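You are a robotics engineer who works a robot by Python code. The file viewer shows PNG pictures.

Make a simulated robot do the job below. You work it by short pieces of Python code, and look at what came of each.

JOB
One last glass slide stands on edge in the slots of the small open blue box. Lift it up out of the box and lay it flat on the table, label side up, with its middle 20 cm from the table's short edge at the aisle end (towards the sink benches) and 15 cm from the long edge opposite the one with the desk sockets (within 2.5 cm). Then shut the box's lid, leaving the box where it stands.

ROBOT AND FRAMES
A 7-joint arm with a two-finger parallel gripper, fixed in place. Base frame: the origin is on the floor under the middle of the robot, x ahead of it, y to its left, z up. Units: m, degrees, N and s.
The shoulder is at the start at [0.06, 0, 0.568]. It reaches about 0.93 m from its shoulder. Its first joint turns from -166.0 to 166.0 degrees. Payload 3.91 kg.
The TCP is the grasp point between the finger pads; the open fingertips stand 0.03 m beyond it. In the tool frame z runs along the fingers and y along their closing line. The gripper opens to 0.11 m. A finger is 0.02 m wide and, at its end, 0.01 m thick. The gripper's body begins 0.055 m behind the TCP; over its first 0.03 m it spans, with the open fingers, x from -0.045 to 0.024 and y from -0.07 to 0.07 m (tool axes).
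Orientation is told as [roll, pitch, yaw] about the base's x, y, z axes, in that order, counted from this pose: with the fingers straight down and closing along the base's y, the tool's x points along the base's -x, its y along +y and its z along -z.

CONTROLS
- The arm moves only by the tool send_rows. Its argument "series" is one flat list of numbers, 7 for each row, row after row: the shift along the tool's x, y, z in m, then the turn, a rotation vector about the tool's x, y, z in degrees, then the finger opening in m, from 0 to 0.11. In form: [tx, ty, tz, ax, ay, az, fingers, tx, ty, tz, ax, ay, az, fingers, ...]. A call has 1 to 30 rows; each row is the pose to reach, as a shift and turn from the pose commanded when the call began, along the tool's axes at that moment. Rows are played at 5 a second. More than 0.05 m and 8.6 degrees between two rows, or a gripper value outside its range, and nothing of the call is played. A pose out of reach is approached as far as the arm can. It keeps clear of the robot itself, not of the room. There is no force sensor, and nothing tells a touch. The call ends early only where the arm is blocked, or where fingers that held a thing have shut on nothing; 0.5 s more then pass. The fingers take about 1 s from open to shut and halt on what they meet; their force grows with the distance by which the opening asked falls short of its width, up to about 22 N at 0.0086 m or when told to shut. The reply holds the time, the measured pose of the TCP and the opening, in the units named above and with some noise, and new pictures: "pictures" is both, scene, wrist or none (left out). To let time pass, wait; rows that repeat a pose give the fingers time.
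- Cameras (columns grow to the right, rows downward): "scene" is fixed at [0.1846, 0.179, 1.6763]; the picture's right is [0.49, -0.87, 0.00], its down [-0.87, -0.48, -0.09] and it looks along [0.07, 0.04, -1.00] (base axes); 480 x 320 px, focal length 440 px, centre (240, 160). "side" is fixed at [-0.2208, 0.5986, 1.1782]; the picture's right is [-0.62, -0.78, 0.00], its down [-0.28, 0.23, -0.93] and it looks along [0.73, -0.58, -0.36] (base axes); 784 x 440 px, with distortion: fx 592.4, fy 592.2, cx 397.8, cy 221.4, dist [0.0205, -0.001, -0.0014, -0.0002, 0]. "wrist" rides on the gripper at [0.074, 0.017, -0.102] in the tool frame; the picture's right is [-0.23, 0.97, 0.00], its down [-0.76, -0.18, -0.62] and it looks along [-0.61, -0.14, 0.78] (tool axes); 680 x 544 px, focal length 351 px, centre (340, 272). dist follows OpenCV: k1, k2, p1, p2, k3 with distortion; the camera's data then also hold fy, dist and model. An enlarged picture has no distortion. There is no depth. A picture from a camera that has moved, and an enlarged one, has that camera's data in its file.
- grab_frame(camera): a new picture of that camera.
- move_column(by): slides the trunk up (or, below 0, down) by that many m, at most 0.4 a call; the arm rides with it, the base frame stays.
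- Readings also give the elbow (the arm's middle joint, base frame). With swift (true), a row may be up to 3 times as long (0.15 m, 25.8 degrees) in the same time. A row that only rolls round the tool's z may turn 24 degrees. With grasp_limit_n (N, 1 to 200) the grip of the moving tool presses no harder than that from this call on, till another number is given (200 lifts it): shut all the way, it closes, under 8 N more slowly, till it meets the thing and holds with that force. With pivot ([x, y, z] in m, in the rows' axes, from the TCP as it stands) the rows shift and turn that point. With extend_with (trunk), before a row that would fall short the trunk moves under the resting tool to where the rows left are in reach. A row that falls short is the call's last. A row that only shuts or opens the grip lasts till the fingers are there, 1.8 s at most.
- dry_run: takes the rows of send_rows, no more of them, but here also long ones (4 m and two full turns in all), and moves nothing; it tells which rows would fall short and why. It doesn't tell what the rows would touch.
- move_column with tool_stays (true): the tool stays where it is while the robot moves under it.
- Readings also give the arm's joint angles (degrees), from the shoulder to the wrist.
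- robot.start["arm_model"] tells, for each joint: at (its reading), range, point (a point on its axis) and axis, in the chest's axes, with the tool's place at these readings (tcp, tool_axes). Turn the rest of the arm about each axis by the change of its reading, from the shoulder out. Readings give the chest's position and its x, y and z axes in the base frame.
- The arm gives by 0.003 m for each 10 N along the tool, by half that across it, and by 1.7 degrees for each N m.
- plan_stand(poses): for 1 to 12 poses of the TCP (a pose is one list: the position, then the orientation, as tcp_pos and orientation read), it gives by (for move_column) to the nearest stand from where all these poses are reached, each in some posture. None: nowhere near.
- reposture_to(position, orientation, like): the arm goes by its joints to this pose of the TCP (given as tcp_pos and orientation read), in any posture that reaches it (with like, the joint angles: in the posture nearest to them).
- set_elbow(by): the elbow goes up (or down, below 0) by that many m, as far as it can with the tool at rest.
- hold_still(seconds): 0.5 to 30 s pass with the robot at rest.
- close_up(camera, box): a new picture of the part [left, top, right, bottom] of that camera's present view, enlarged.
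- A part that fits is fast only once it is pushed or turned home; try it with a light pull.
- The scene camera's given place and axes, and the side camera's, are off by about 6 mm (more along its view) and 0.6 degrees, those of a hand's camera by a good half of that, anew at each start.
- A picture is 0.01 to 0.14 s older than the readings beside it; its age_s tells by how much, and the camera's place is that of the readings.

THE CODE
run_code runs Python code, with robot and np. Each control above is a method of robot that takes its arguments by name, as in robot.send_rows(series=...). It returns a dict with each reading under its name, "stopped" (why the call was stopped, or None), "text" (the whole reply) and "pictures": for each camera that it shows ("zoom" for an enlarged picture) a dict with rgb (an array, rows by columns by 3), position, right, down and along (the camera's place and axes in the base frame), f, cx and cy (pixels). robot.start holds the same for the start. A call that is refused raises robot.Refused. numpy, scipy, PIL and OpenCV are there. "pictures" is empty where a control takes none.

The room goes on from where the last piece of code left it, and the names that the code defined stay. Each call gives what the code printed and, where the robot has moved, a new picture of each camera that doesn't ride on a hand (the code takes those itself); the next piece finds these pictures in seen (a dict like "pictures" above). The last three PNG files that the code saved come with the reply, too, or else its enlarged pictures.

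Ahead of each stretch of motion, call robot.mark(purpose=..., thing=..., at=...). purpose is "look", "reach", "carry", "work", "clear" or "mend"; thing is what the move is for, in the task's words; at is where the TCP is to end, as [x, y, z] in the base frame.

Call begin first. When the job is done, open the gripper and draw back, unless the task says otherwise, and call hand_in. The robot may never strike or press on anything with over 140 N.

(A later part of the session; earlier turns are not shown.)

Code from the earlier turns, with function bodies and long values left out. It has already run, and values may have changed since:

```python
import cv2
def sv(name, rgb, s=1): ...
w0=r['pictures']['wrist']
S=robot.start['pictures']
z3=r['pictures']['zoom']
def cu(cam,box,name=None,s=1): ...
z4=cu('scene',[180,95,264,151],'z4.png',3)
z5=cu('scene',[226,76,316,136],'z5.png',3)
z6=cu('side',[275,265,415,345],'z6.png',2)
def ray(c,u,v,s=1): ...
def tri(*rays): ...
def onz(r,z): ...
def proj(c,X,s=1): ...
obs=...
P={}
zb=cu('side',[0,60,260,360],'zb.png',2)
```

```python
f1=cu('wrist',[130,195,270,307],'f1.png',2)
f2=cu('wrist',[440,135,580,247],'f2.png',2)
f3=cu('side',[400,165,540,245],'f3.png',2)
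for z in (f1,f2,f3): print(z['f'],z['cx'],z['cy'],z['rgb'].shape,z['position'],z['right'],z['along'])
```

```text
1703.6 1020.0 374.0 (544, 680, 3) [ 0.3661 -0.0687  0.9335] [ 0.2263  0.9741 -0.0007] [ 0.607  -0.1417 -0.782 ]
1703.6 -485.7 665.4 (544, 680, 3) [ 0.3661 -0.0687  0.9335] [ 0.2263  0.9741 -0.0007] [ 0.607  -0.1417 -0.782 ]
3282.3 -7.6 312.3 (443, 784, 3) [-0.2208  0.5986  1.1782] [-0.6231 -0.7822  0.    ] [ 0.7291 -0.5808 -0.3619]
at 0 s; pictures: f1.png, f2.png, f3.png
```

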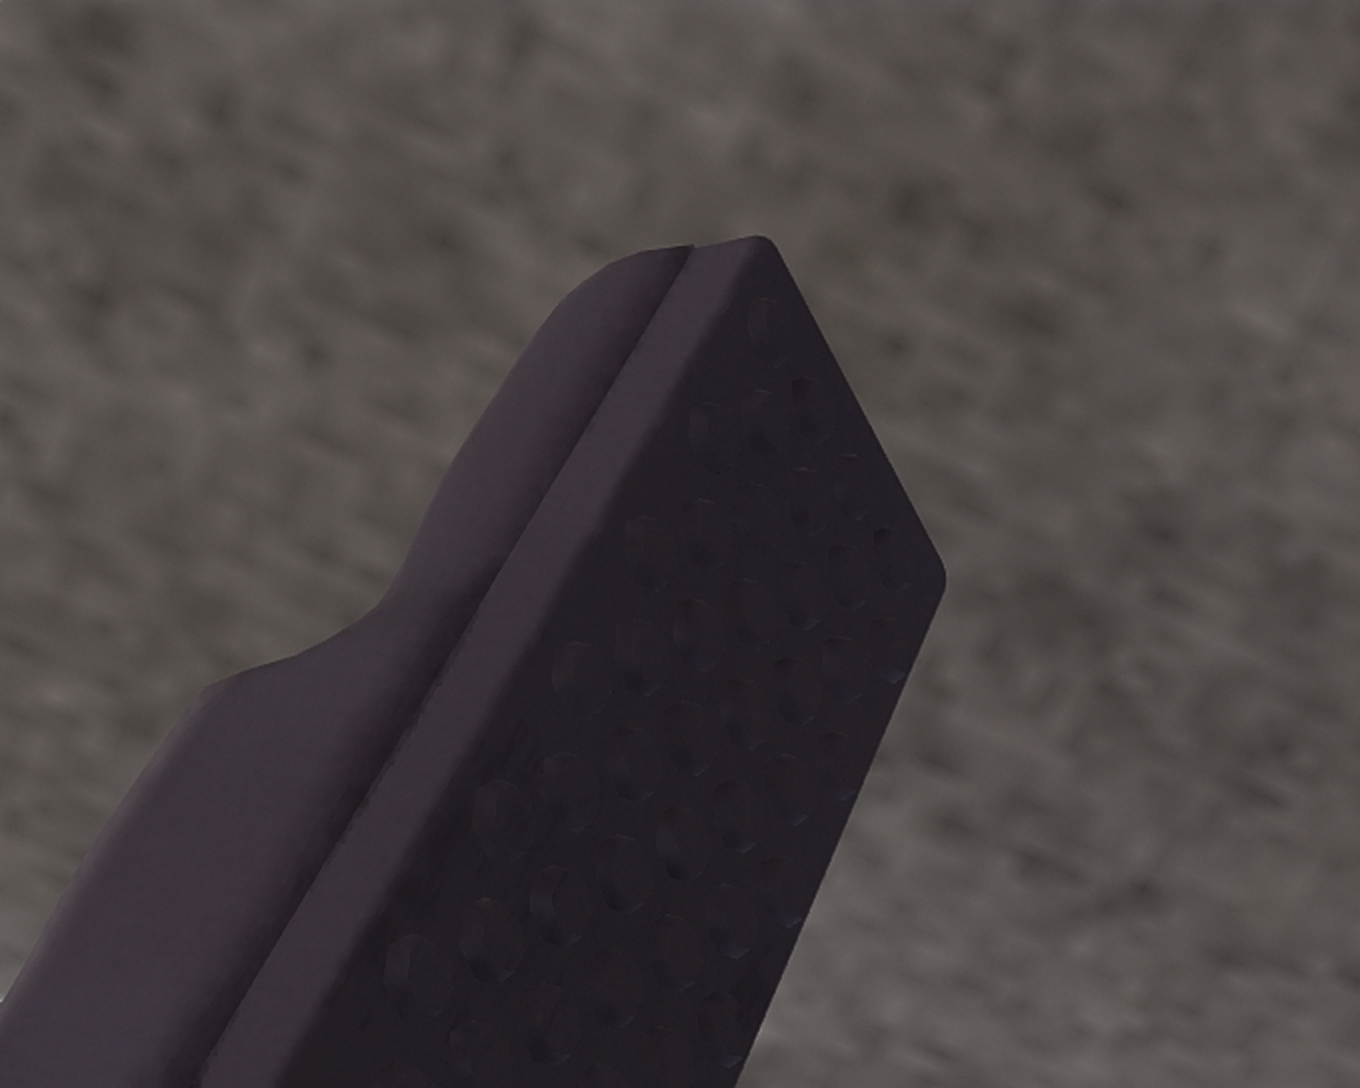

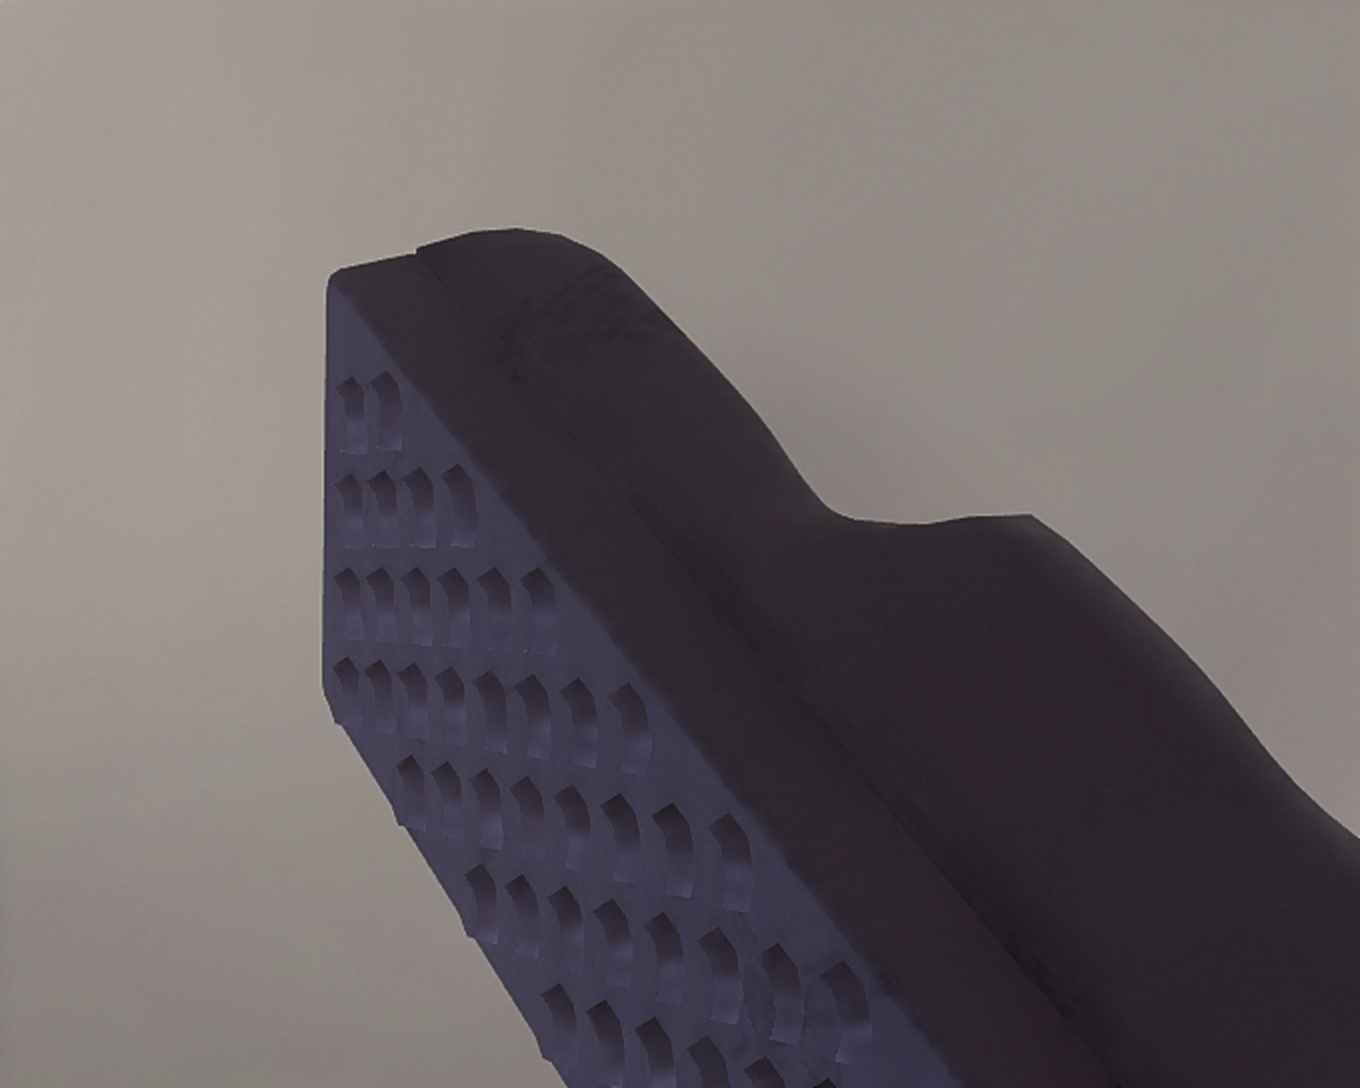

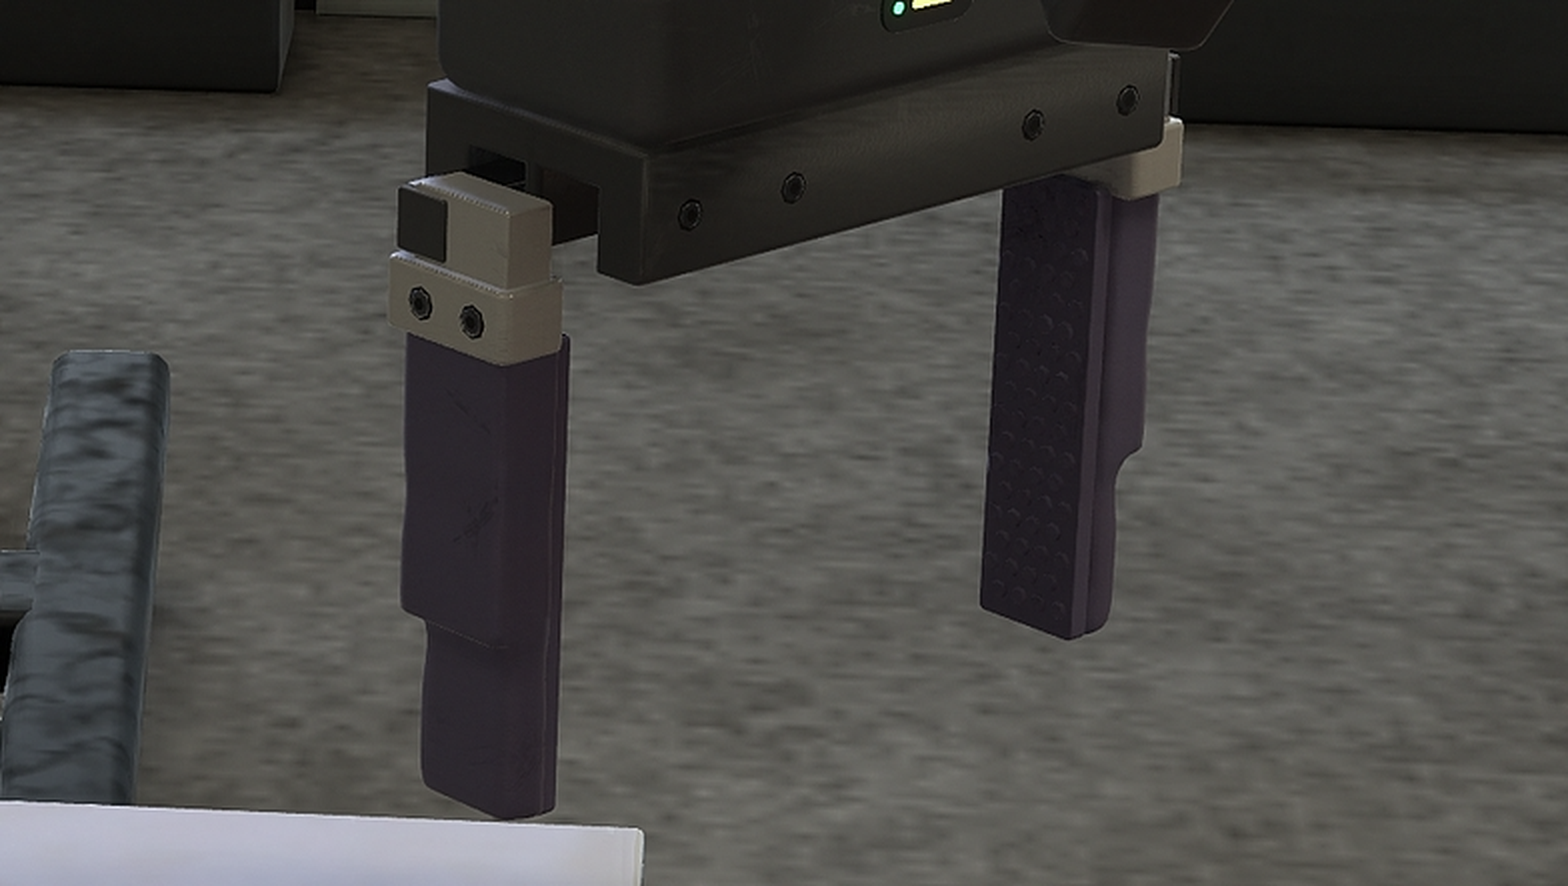

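```python
from scipy.spatial.transform import Rotation as Rot, Slerp
R0=np.diag([-1.,1.,-1.])
def Rof(o): return Rot.from_euler('xyz',o,degrees=True).as_matrix()@R0
def oof(R): return Rot.from_matrix(R@R0).as_euler('xyz',degrees=True)
def rot(ax,deg): return Rot.from_rotvec(np.array(ax,float)/np.linalg.norm(ax)*np.radians(deg)).as_matrix()
p0=np.array(robot.start['tcp_pos']); Rs=Rof(robot.start['orientation'])
for nm,c,pts in [('f1',f1,[(0.01,-0.055),(-0.01,-0.055)]),('f2',f2,[(0.01,0.055),(-0.01,0.055)]),('f3',f3,[(0.01,0.055),(0.01,-0.055),(-0.01,-0.055)])]:
    for x,y in pts: print(nm,x,y,proj(c,p0+Rs@np.array([x,y,0.03]),2))
camT=Rs.T@(w0['position']-p0); camR=Rs.T@np.array([w0['right'],w0['down'],w0['along']]).T
print(camT,camR)
zt=0.737
C0=onz(ray(S['scene'],359,676,3),zt); Cu=onz(ray(S['scene'],190,0,3),zt); Cv=onz(ray(S['scene'],1215,437,3),zt)
U=(Cu-C0)/np.linalg.norm(Cu-C0); V=(Cv-C0)/np.linalg.norm(Cv-C0); Z=np.array([0,0,1.])
print(C0,U,V,U@V,(onz(ray(S['scene'],1207,0,3),zt)-C0)@V)
def uv(X): return np.array([(X-C0)@U,(X-C0)@V,X[2]-zt])
for k in P: print(k,uv(P[k]))
print('micro',uv(onz(ray(zb,158,848,2),zt)),uv(onz(ray(zb,378,620,2),zt)),'cable',uv(onz(ray(zb,407,510,2),zt)))
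def wcam(p,R):
    M=R@camR
    return dict(position=p+R@camT,right=M[:,0],down=M[:,1],along=M[:,2],f=350.7,cx=340.,cy=272.)
for p,R in [(np.array([0.42,0.0,0.90]),rot(V,30)@Rof([0,0,0])),(np.array([0.42,0.0,0.92]),rot(V,25)@Rof([0,0,10])),(np.array([0.42,0.0,0.92]),rot(V,35)@Rof([0,0,-10])),(np.array([0.42,0.0,0.92]),rot(V,30)@Rof([0,0,40]))]:
    c=wcam(p,R); print(oof(R),R[:,2])
    print([proj(c,C0+U*u+V*v).round() for u,v in [(0.6,0.66),(0.8,0.66),(1.0,0.66),(1.4,0.66),(0.8,0.05),(1.2,0.05)]])
```

```text
f1 0.01 -0.055 [781.5158 278.7145]
f1 -0.01 -0.055 [967.7866 627.5041]
f2 0.01 0.055 [287.4011 325.9292]
f2 -0.01 0.055 [288.1029 754.7236]
f3 0.01 0.055 [571.9928 794.8314]
f3 0.01 -0.055 [1078.5509  627.9591]
f3 -0.01 -0.055 [985.9276 592.9032]
[ 0.0742  0.0179 -0.1025] [[-0.2263 -0.7607 -0.6084]
 [ 0.9741 -0.1766 -0.1417]
 [ 0.0003 -0.6246  0.7809]]
[0.01   0.3735 0.737 ] [0.7132 0.7009 0.    ] [ 0.7027 -0.7114  0.    ] 0.002575948983978906 0.7243628852607722
FL [0.1939 0.2109 0.0248]
FR [0.108  0.2108 0.0255]
BL [0.1947 0.3149 0.0241]
BR [0.1088 0.3148 0.0247]
sL [0.1894 0.2341 0.0286]
sR [0.1131 0.2341 0.0294]
FRb [0.1079 0.211  0.0018]
BRb [0.1084 0.3148 0.0015]
lidTL [0.1955 0.4081 0.0757]
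lidTR [0.1093 0.4084 0.0757]
lidBL [0.1947 0.3176 0.0245]
lidBR [0.1088 0.318  0.0247]
micro [0.5284 0.2935 0.    ] [0.5568 0.5256 0.    ] cable [0.6276 0.6844 0.    ]
[ 22.0839 -20.8376  -4.1099] [ 0.3557  0.3514 -0.866 ]
[array([496., 257.]), array([534., 264.]), array([561., 269.]), array([596., 276.]), array([910., -42.]), array([839.,  83.])]
[ 14.8481 -20.345    7.3212] [ 0.3007  0.297  -0.9063]
[array([470., 290.]), array([505., 305.]), array([529., 316.]), array([561., 330.]), array([857.,  94.]), array([792., 191.])]
[ 29.7305 -19.3825 -15.1908] [ 0.4081  0.4031 -0.8192]
[array([499., 209.]), array([541., 209.]), array([571., 209.]), array([611., 209.]), array([ 899., -208.]), array([844., -50.])]
[  2.6784 -29.8913  39.2849] [ 0.3557  0.3514 -0.866 ]
[array([349., 293.]), array([368., 314.]), array([380., 328.]), array([395., 346.]), array([626., 257.]), array([569., 302.])]
at 0 s; pictures: none, as the robot has not moved
```

```python
cmd=dict(p=p0.copy(),R=Rof([0,0,0]),g=0.11)
def rows_of(poses):
    s=[]
    for p,R,g in poses:
        t=cmd['R'].T@(np.array(p)-cmd['p']); a=Rot.from_matrix(cmd['R'].T@R).as_rotvec(degrees=True)
        s+= [round(float(x),5) for x in t]+[round(float(x),3) for x in a]+[round(float(g),4)]
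    return s
def steps(poses):
    q=[(cmd['p'],cmd['R'],cmd['g'])]+list(poses)
    return max(np.linalg.norm(b[0]-a[0]) for a,b in zip(q,q[1:])),max(np.degrees(Rot.from_matrix(a[1].T@b[1]).magnitude()) for a,b in zip(q,q[1:]))
last=None
def go(poses,**kw):
    global last
    r=robot.send_rows(series=rows_of(poses),**kw); last=r
    print(r['text'])
    p,R,g=poses[-1]
    if r['stopped'] is None: cmd.update(p=np.array(p),R=R,g=g)
    else: print('STOPPED',r['stopped']); cmd.update(p=np.array(r['tcp_pos']),R=Rof(r['orientation']),g=g)
    print('cmd',cmd['p'],oof(cmd['R']),'err',np.array(r['tcp_pos'])-p)
    return r
def dry(poses):
    print(steps(poses)); print(robot.dry_run(series=rows_of(poses))['text'])
def ease(t): return 0.5-0.5*np.cos(np.pi*np.clip(t,0,1))
def bez(ps,t):
    ps=[np.array(p,float) for p in ps]
    while len(ps)>1: ps=[a*(1-t)+b*t for a,b in zip(ps,ps[1:])]
    return ps[0]
def path(ctrl,R1,g1,n,start=None):
    pa,Ra,ga=start if start else (cmd['p'],cmd['R'],cmd['g'])
    sl=Slerp([0,1],Rot.from_matrix([Ra,R1]))
    return [(bez([pa]+list(ctrl),ease(i/n)),sl(ease(i/n)).as_matrix(),g1) for i in range(1,n+1)]
W1=np.array([0.415,0.03,0.91]); RW1=rot(V,33)@Rof([0,0,42])
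seg1=path([np.array([0.435,-0.05,0.89]),W1],RW1,0.11,11)
dry(seg1)
pre=np.array([0.2817,0.3128,0.825]); Rg=Rof([0,0,134.7])
seg2=path([np.array([0.35,0.17,0.92]),pre+[0,0,0.09],pre],Rg,0.09,19,start=seg1[-1])
dry(seg1+seg2)
```

```text
(np.float64(0.02036762513276757), np.float64(7.53533765914465))
every row is in reach
(np.float64(0.03248051192498412), np.float64(8.020217989564282))
every row is in reach
at 0 s; pictures: scene, side
```

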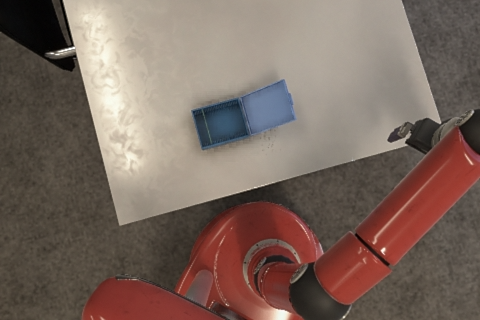

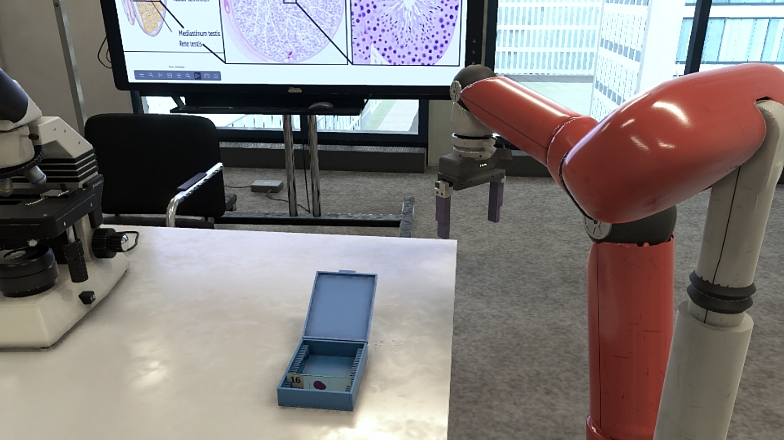

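```python
robot.mark(purpose='look',thing='the desk sockets, on the way to the glass slide',at=W1.tolist())
r=go(seg1)
w1=robot.grab_frame(camera='wrist')['pictures']['wrist']; sv('w1.png',w1['rgb'][::-1,::-1],2); r1=r
```

```text
clock: 3.4
tcp_pos: [0.4142, 0.0305, 0.9101]
orientation: [2.0, -33.0, 41.3]
finger_gap: 0.1101
joint angles: [2.7, -12.0, -5.4, 84.4, 24.7, 86.5, -46.9]
elbow: [0.0187, -0.0036, 0.9405]
joints allow a turn about the tool's z of: [220.0, -130.0]
trunk travel left (down, up): [-0.123, 0.067]
chest position: [-0.001, -0.0007, 0.5671]
chest axes: [[1.0, 0.0, -0.0004], [0.0, 1.0, -0.001], [0.0004, 0.001, 1.0]]
cmd [0.415 0.03  0.91 ] [  1.7183 -32.9603  41.4916] err [-0.0008  0.0005  0.0001]
at 3 s; pictures: scene, side, w1.png
```

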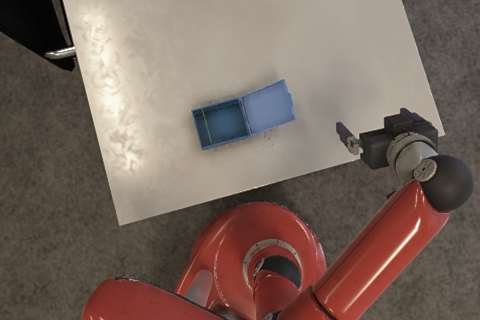

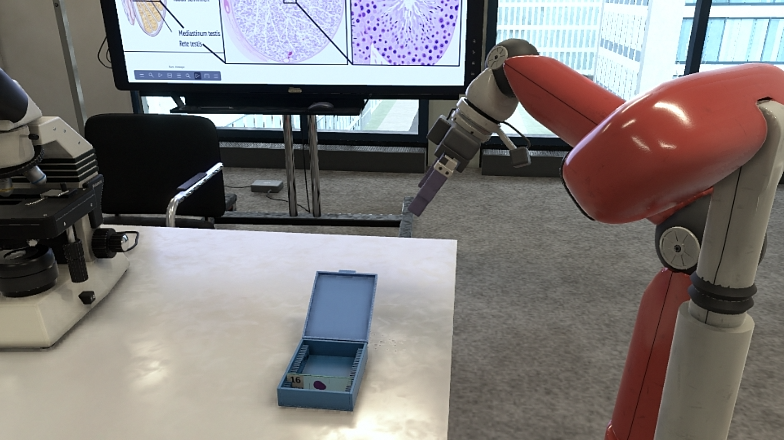

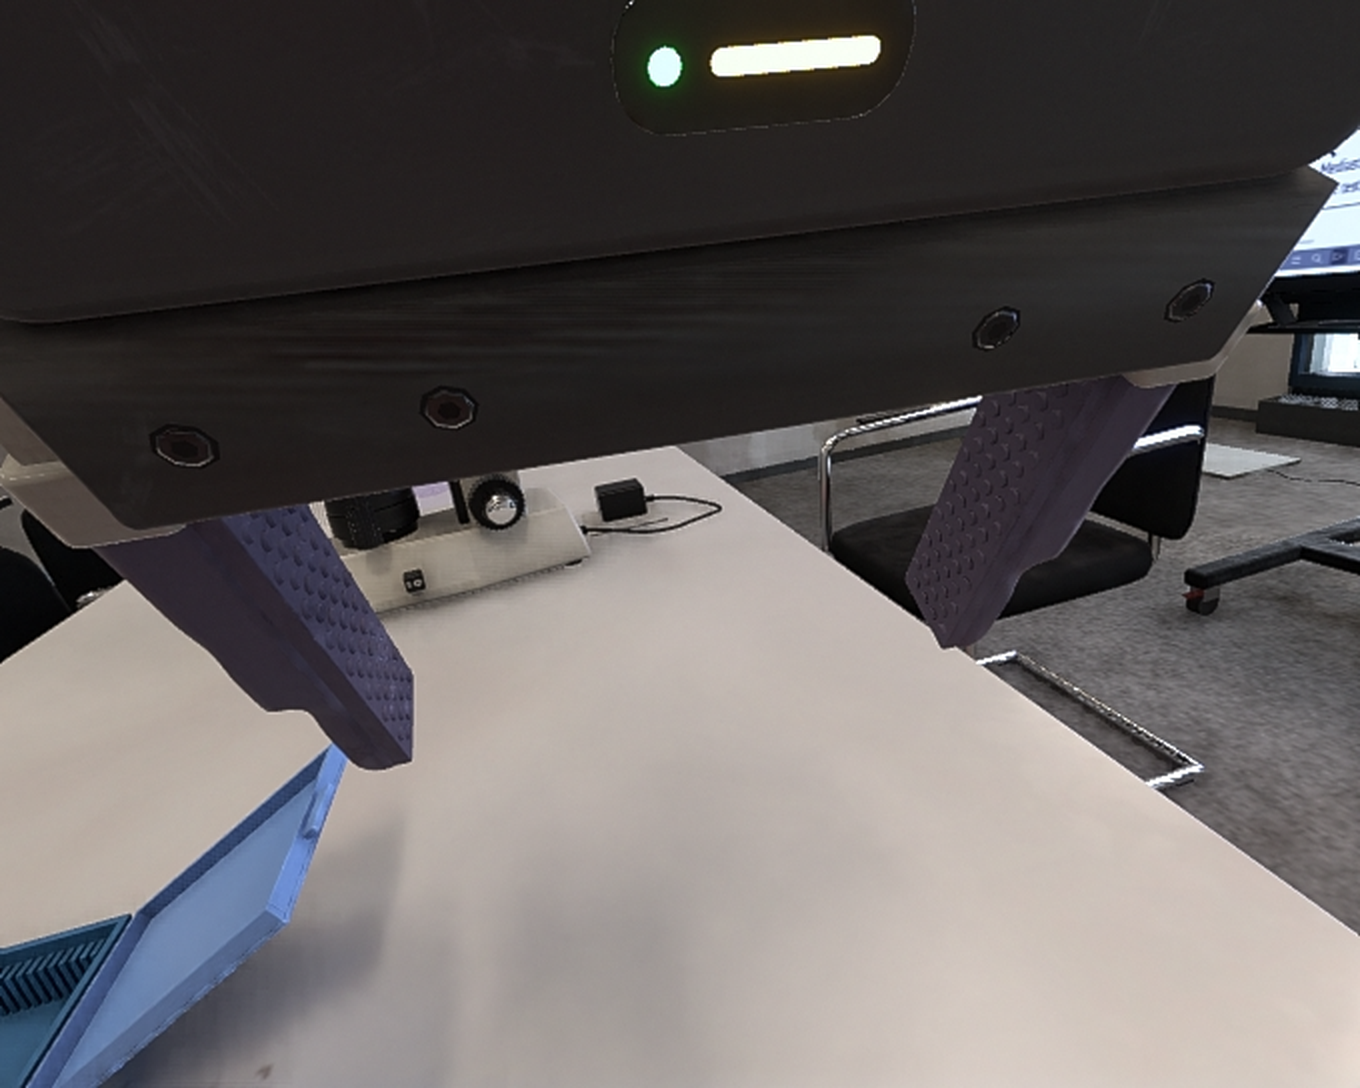

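```python
k1=cu('wrist',[310,245,420,333]); sv('k1.png',k1['rgb'][::-1,::-1],2)
k2=cu('wrist',[455,0,680,180],'k2.png',2)
k3=cu('side',[360,140,540,240],'k3.png',2)
print(uv(onz(ray(w1,680-622/2,544-518/2),zt)), uv(onz(ray(w1,680-675/2,544-446/2),zt)))
```

```text
[0.6698 0.5838 0.    ] [0.9968 0.7202 0.    ]
at 3 s; pictures: k1.png, k2.png, k3.png
```

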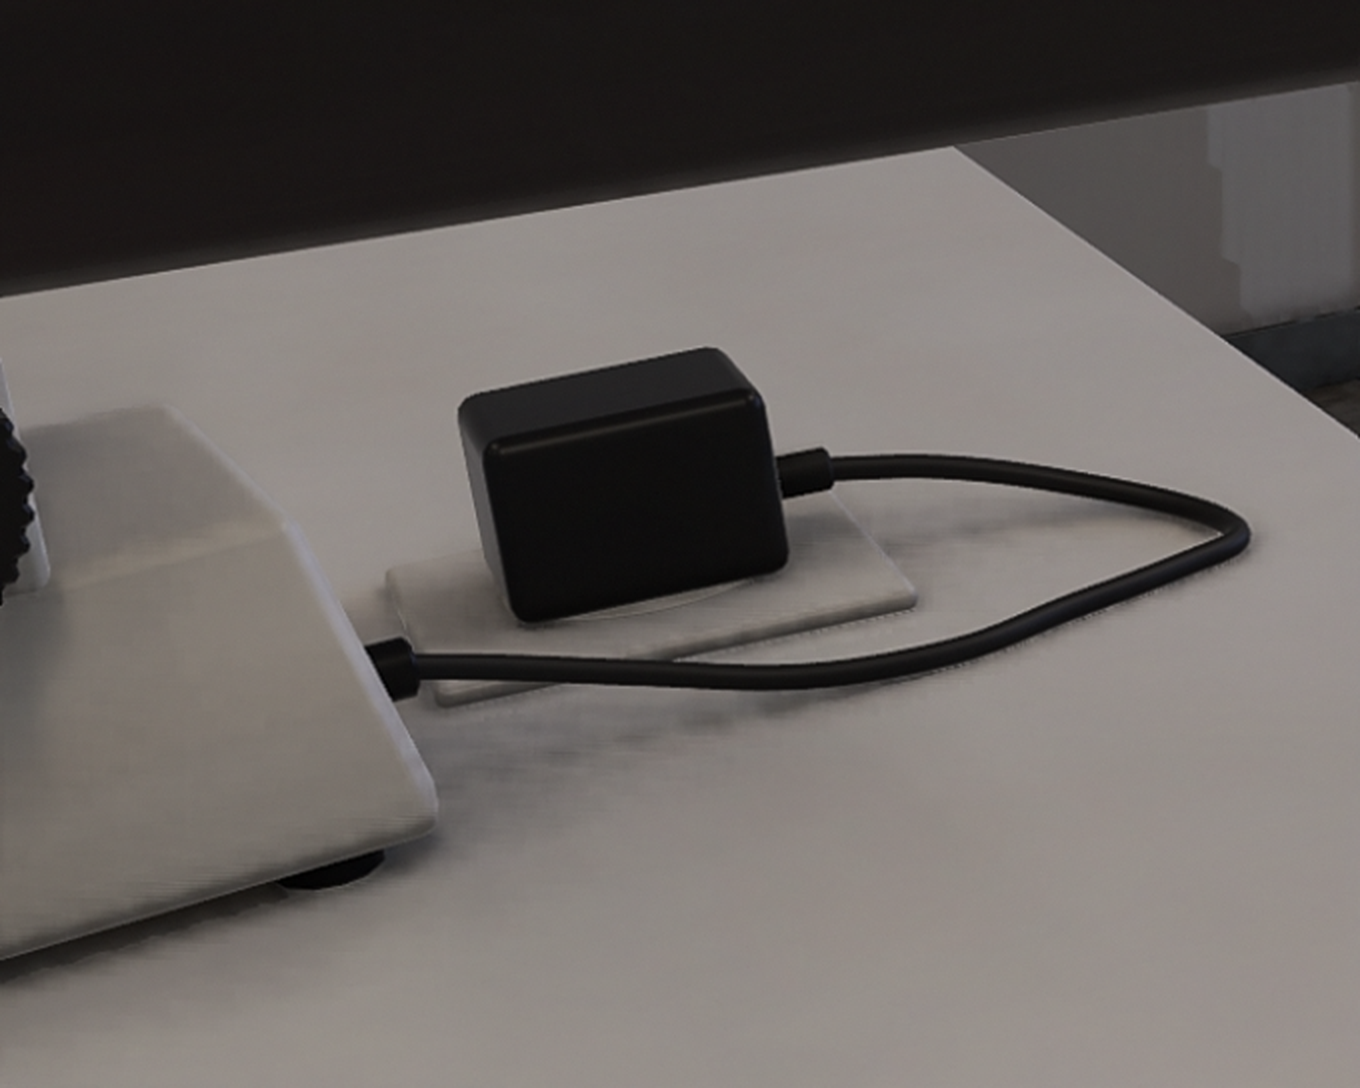

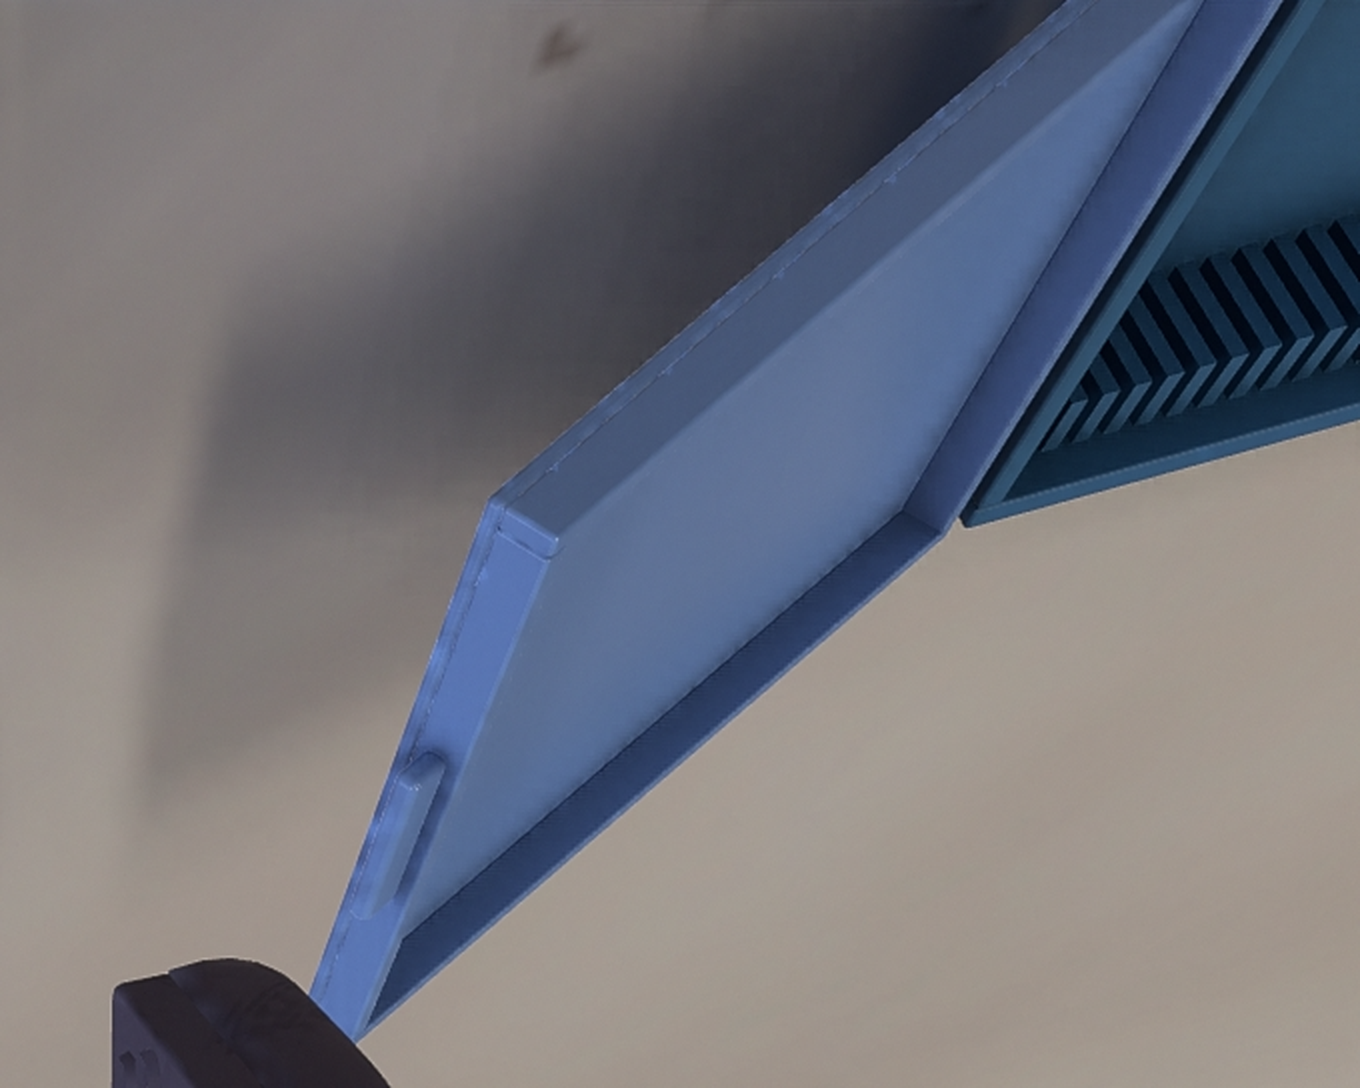

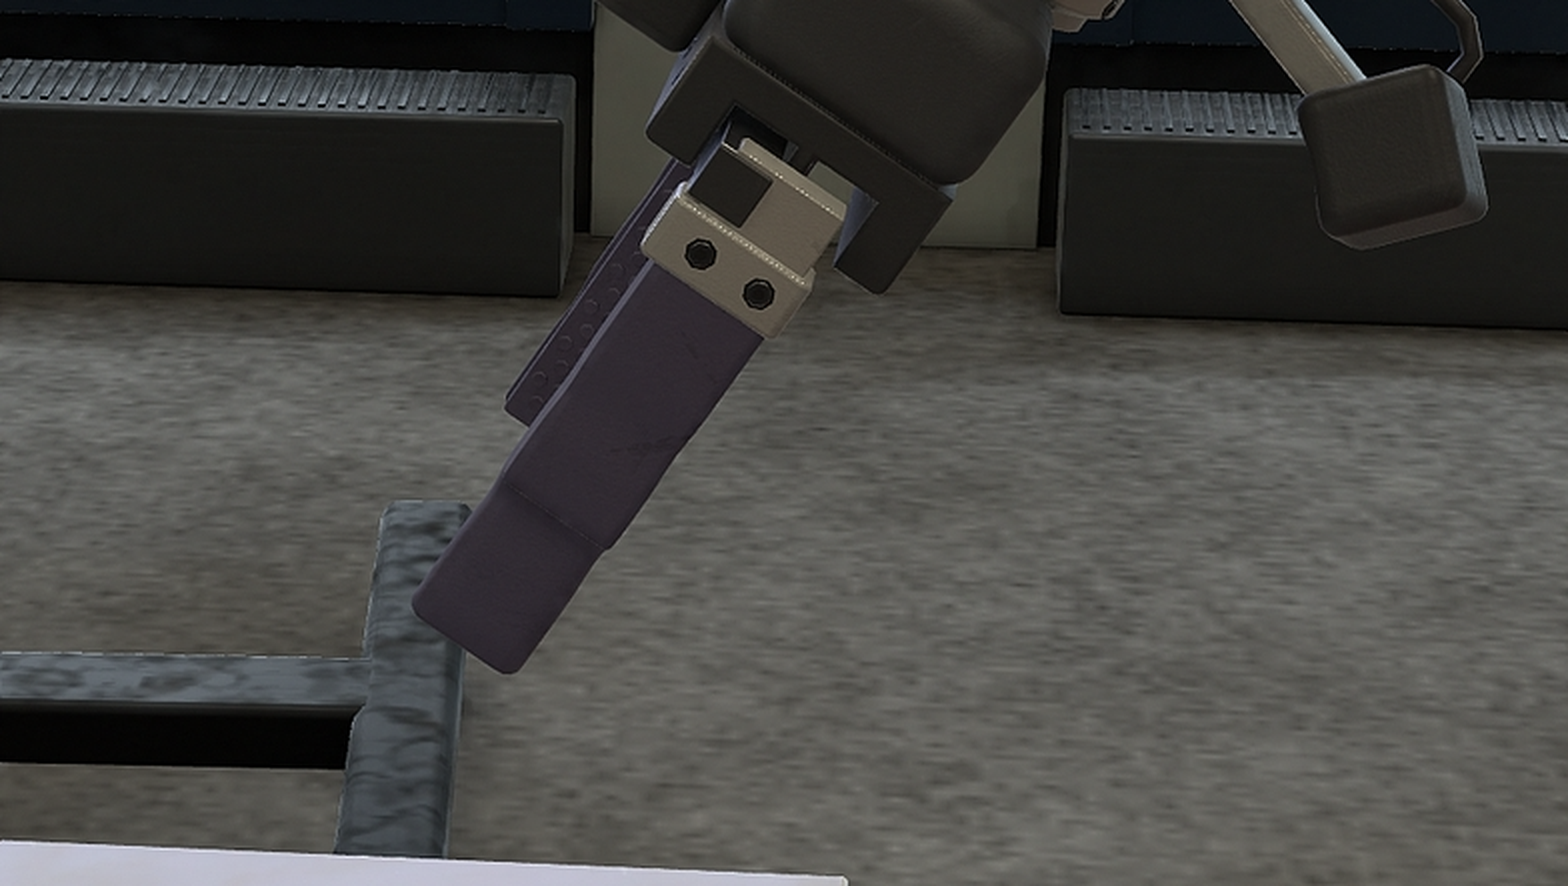

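```python
for k,px in [('lidTR',(560,543)),('lidBL',(946,535)),('BL',(970,527))]:
    p,d=ray(k2,*px,2); e=P[k]-p; print(k,e-(e@d)*d, proj(k2,P[k],2))
pre=np.array([0.2817,0.3128,0.820])
seg2=path([np.array([0.35,0.17,0.92]),pre+[0,0,0.09],pre],Rg,0.09,19)
print(steps(seg2))
robot.mark(purpose='reach',thing='the glass slide',at=[0.2817,0.3128,0.792])
r2=go(seg2)
w2=robot.grab_frame(camera='wrist')['pictures']['wrist']; sv('w2.png',w2['rgb'],2)
s2=cu('side',[260,335,400,415],'s2.png',2)
```

```text
lidTR [ 0.0004 -0.0008 -0.001 ] [547.8929 534.9606]
lidBL [0.     0.0002 0.0003] [947.6323 537.0588]
BL [0.0001 0.     0.    ] [969.5577 528.0193]
(np.float64(0.0325156176435559), np.float64(8.020217989564282))
clock: 7.4
tcp_pos: [0.281, 0.3145, 0.8194]
orientation: [0.2, 0.0, 134.9]
finger_gap: 0.0899
joint angles: [-25.6, 1.0, 29.7, 81.3, -0.4, 97.7, -79.7]
elbow: [0.0895, 0.0348, 0.9429]
joints allow a turn about the tool's z of: [250.0, -90.0]
trunk travel left (down, up): [-0.123, 0.067]
chest position: [0.0006, 0.0009, 0.5664]
chest axes: [[1.0, 0.0, -0.0006], [0.0, 1.0, -0.0024], [0.0006, 0.0024, 1.0]]
cmd [0.2817 0.3128 0.82  ] [  0.    0.  134.7] err [-0.0007  0.0017 -0.0006]
at 7 s; pictures: scene, side, w2.png, s2.png
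```

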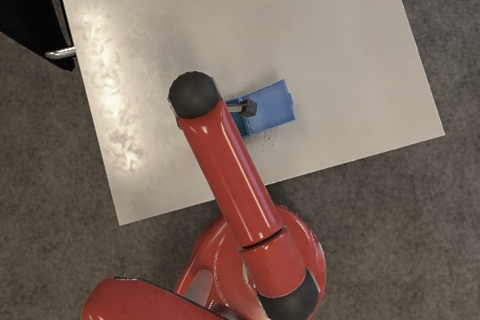

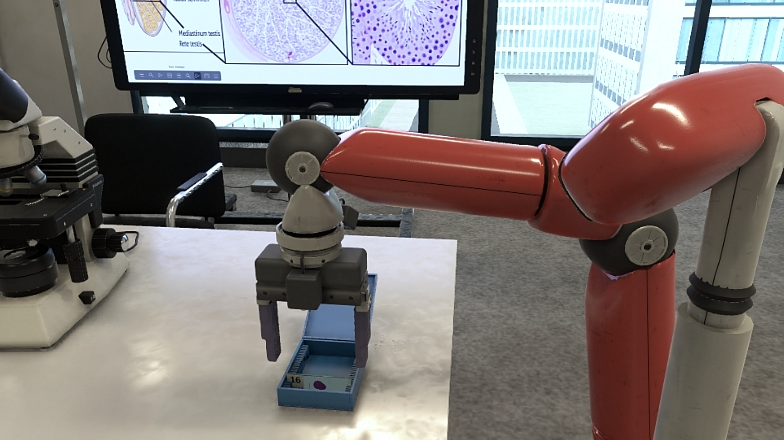

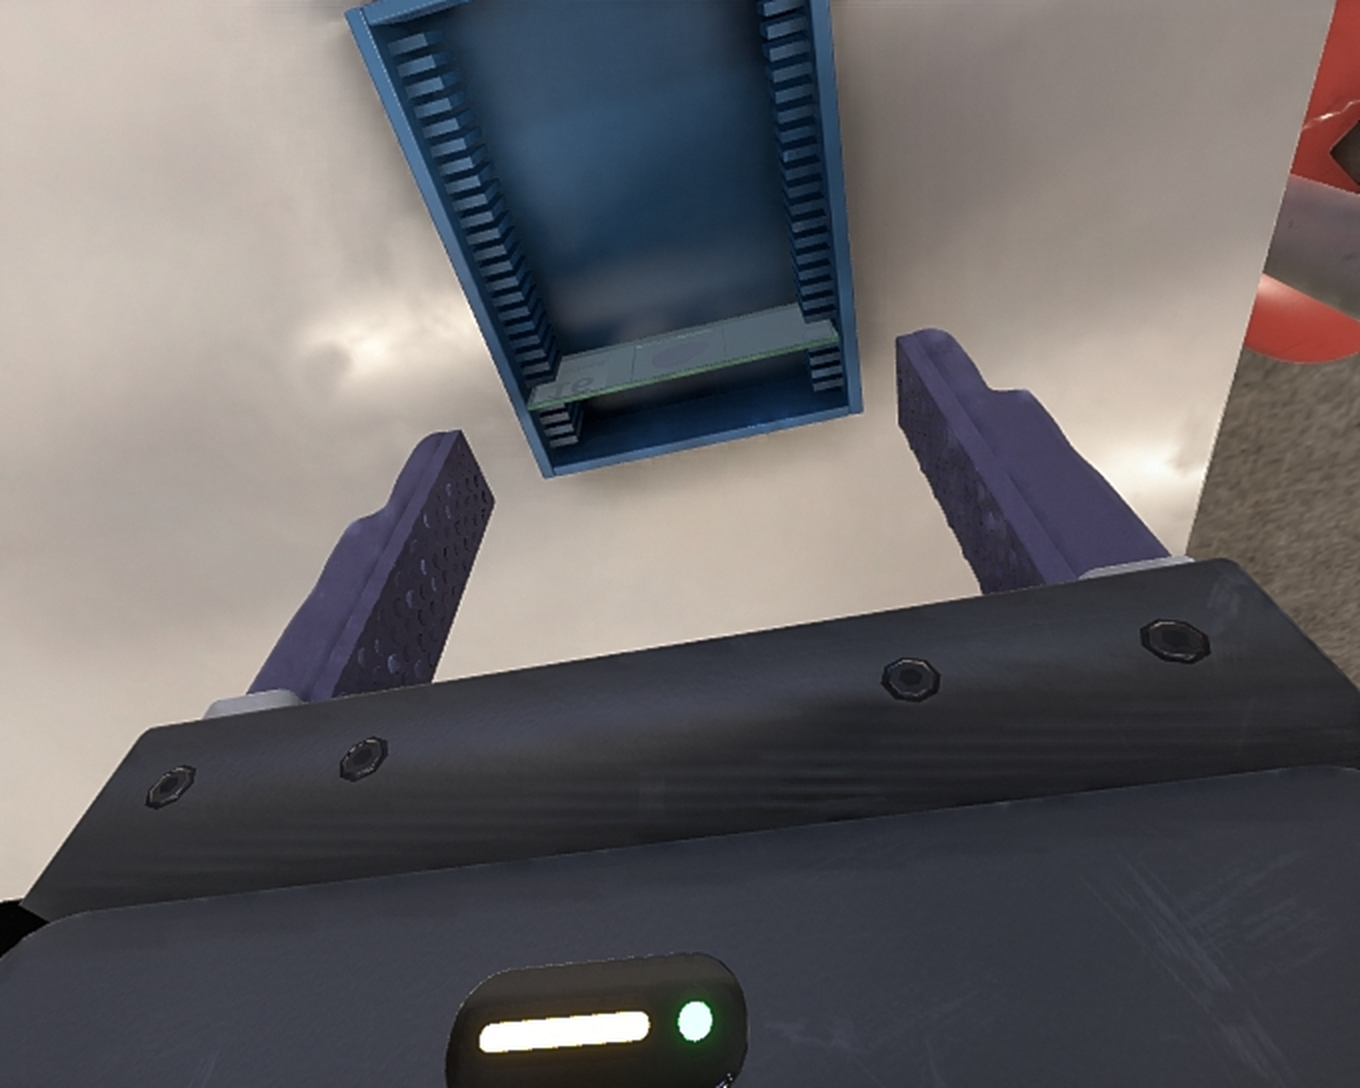

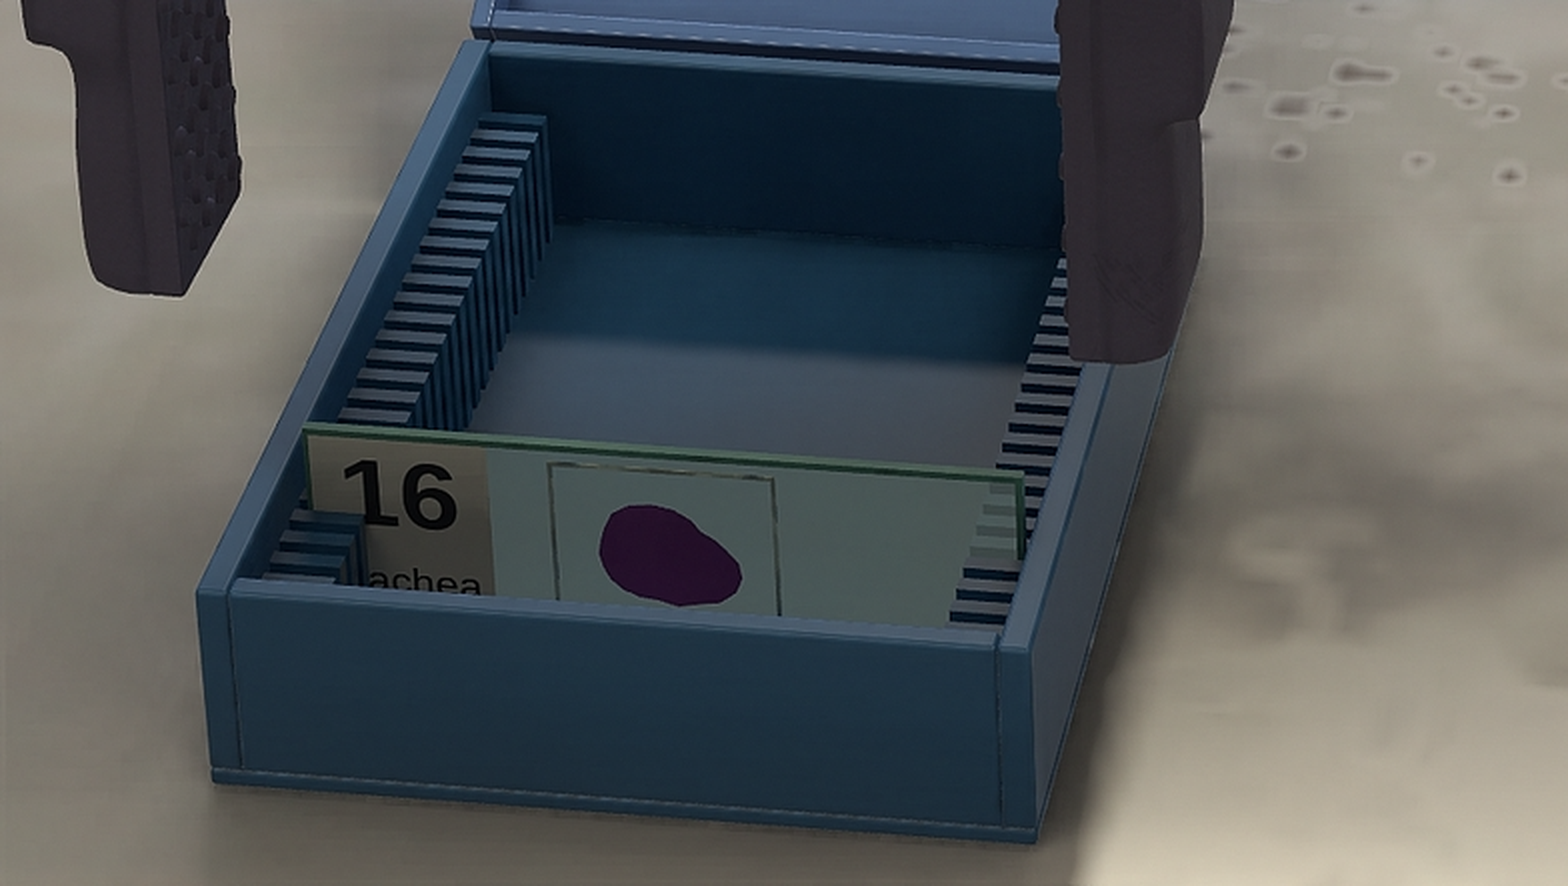

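```python
a1=cu('wrist',[195,170,315,266],'a1.png',2)
a2=cu('wrist',[370,135,490,231],'a2.png',2)
a3=cu('wrist',[140,0,260,96],'a3.png',2)
```

```text
at 7 s; pictures: a1.png, a2.png, a3.png
```

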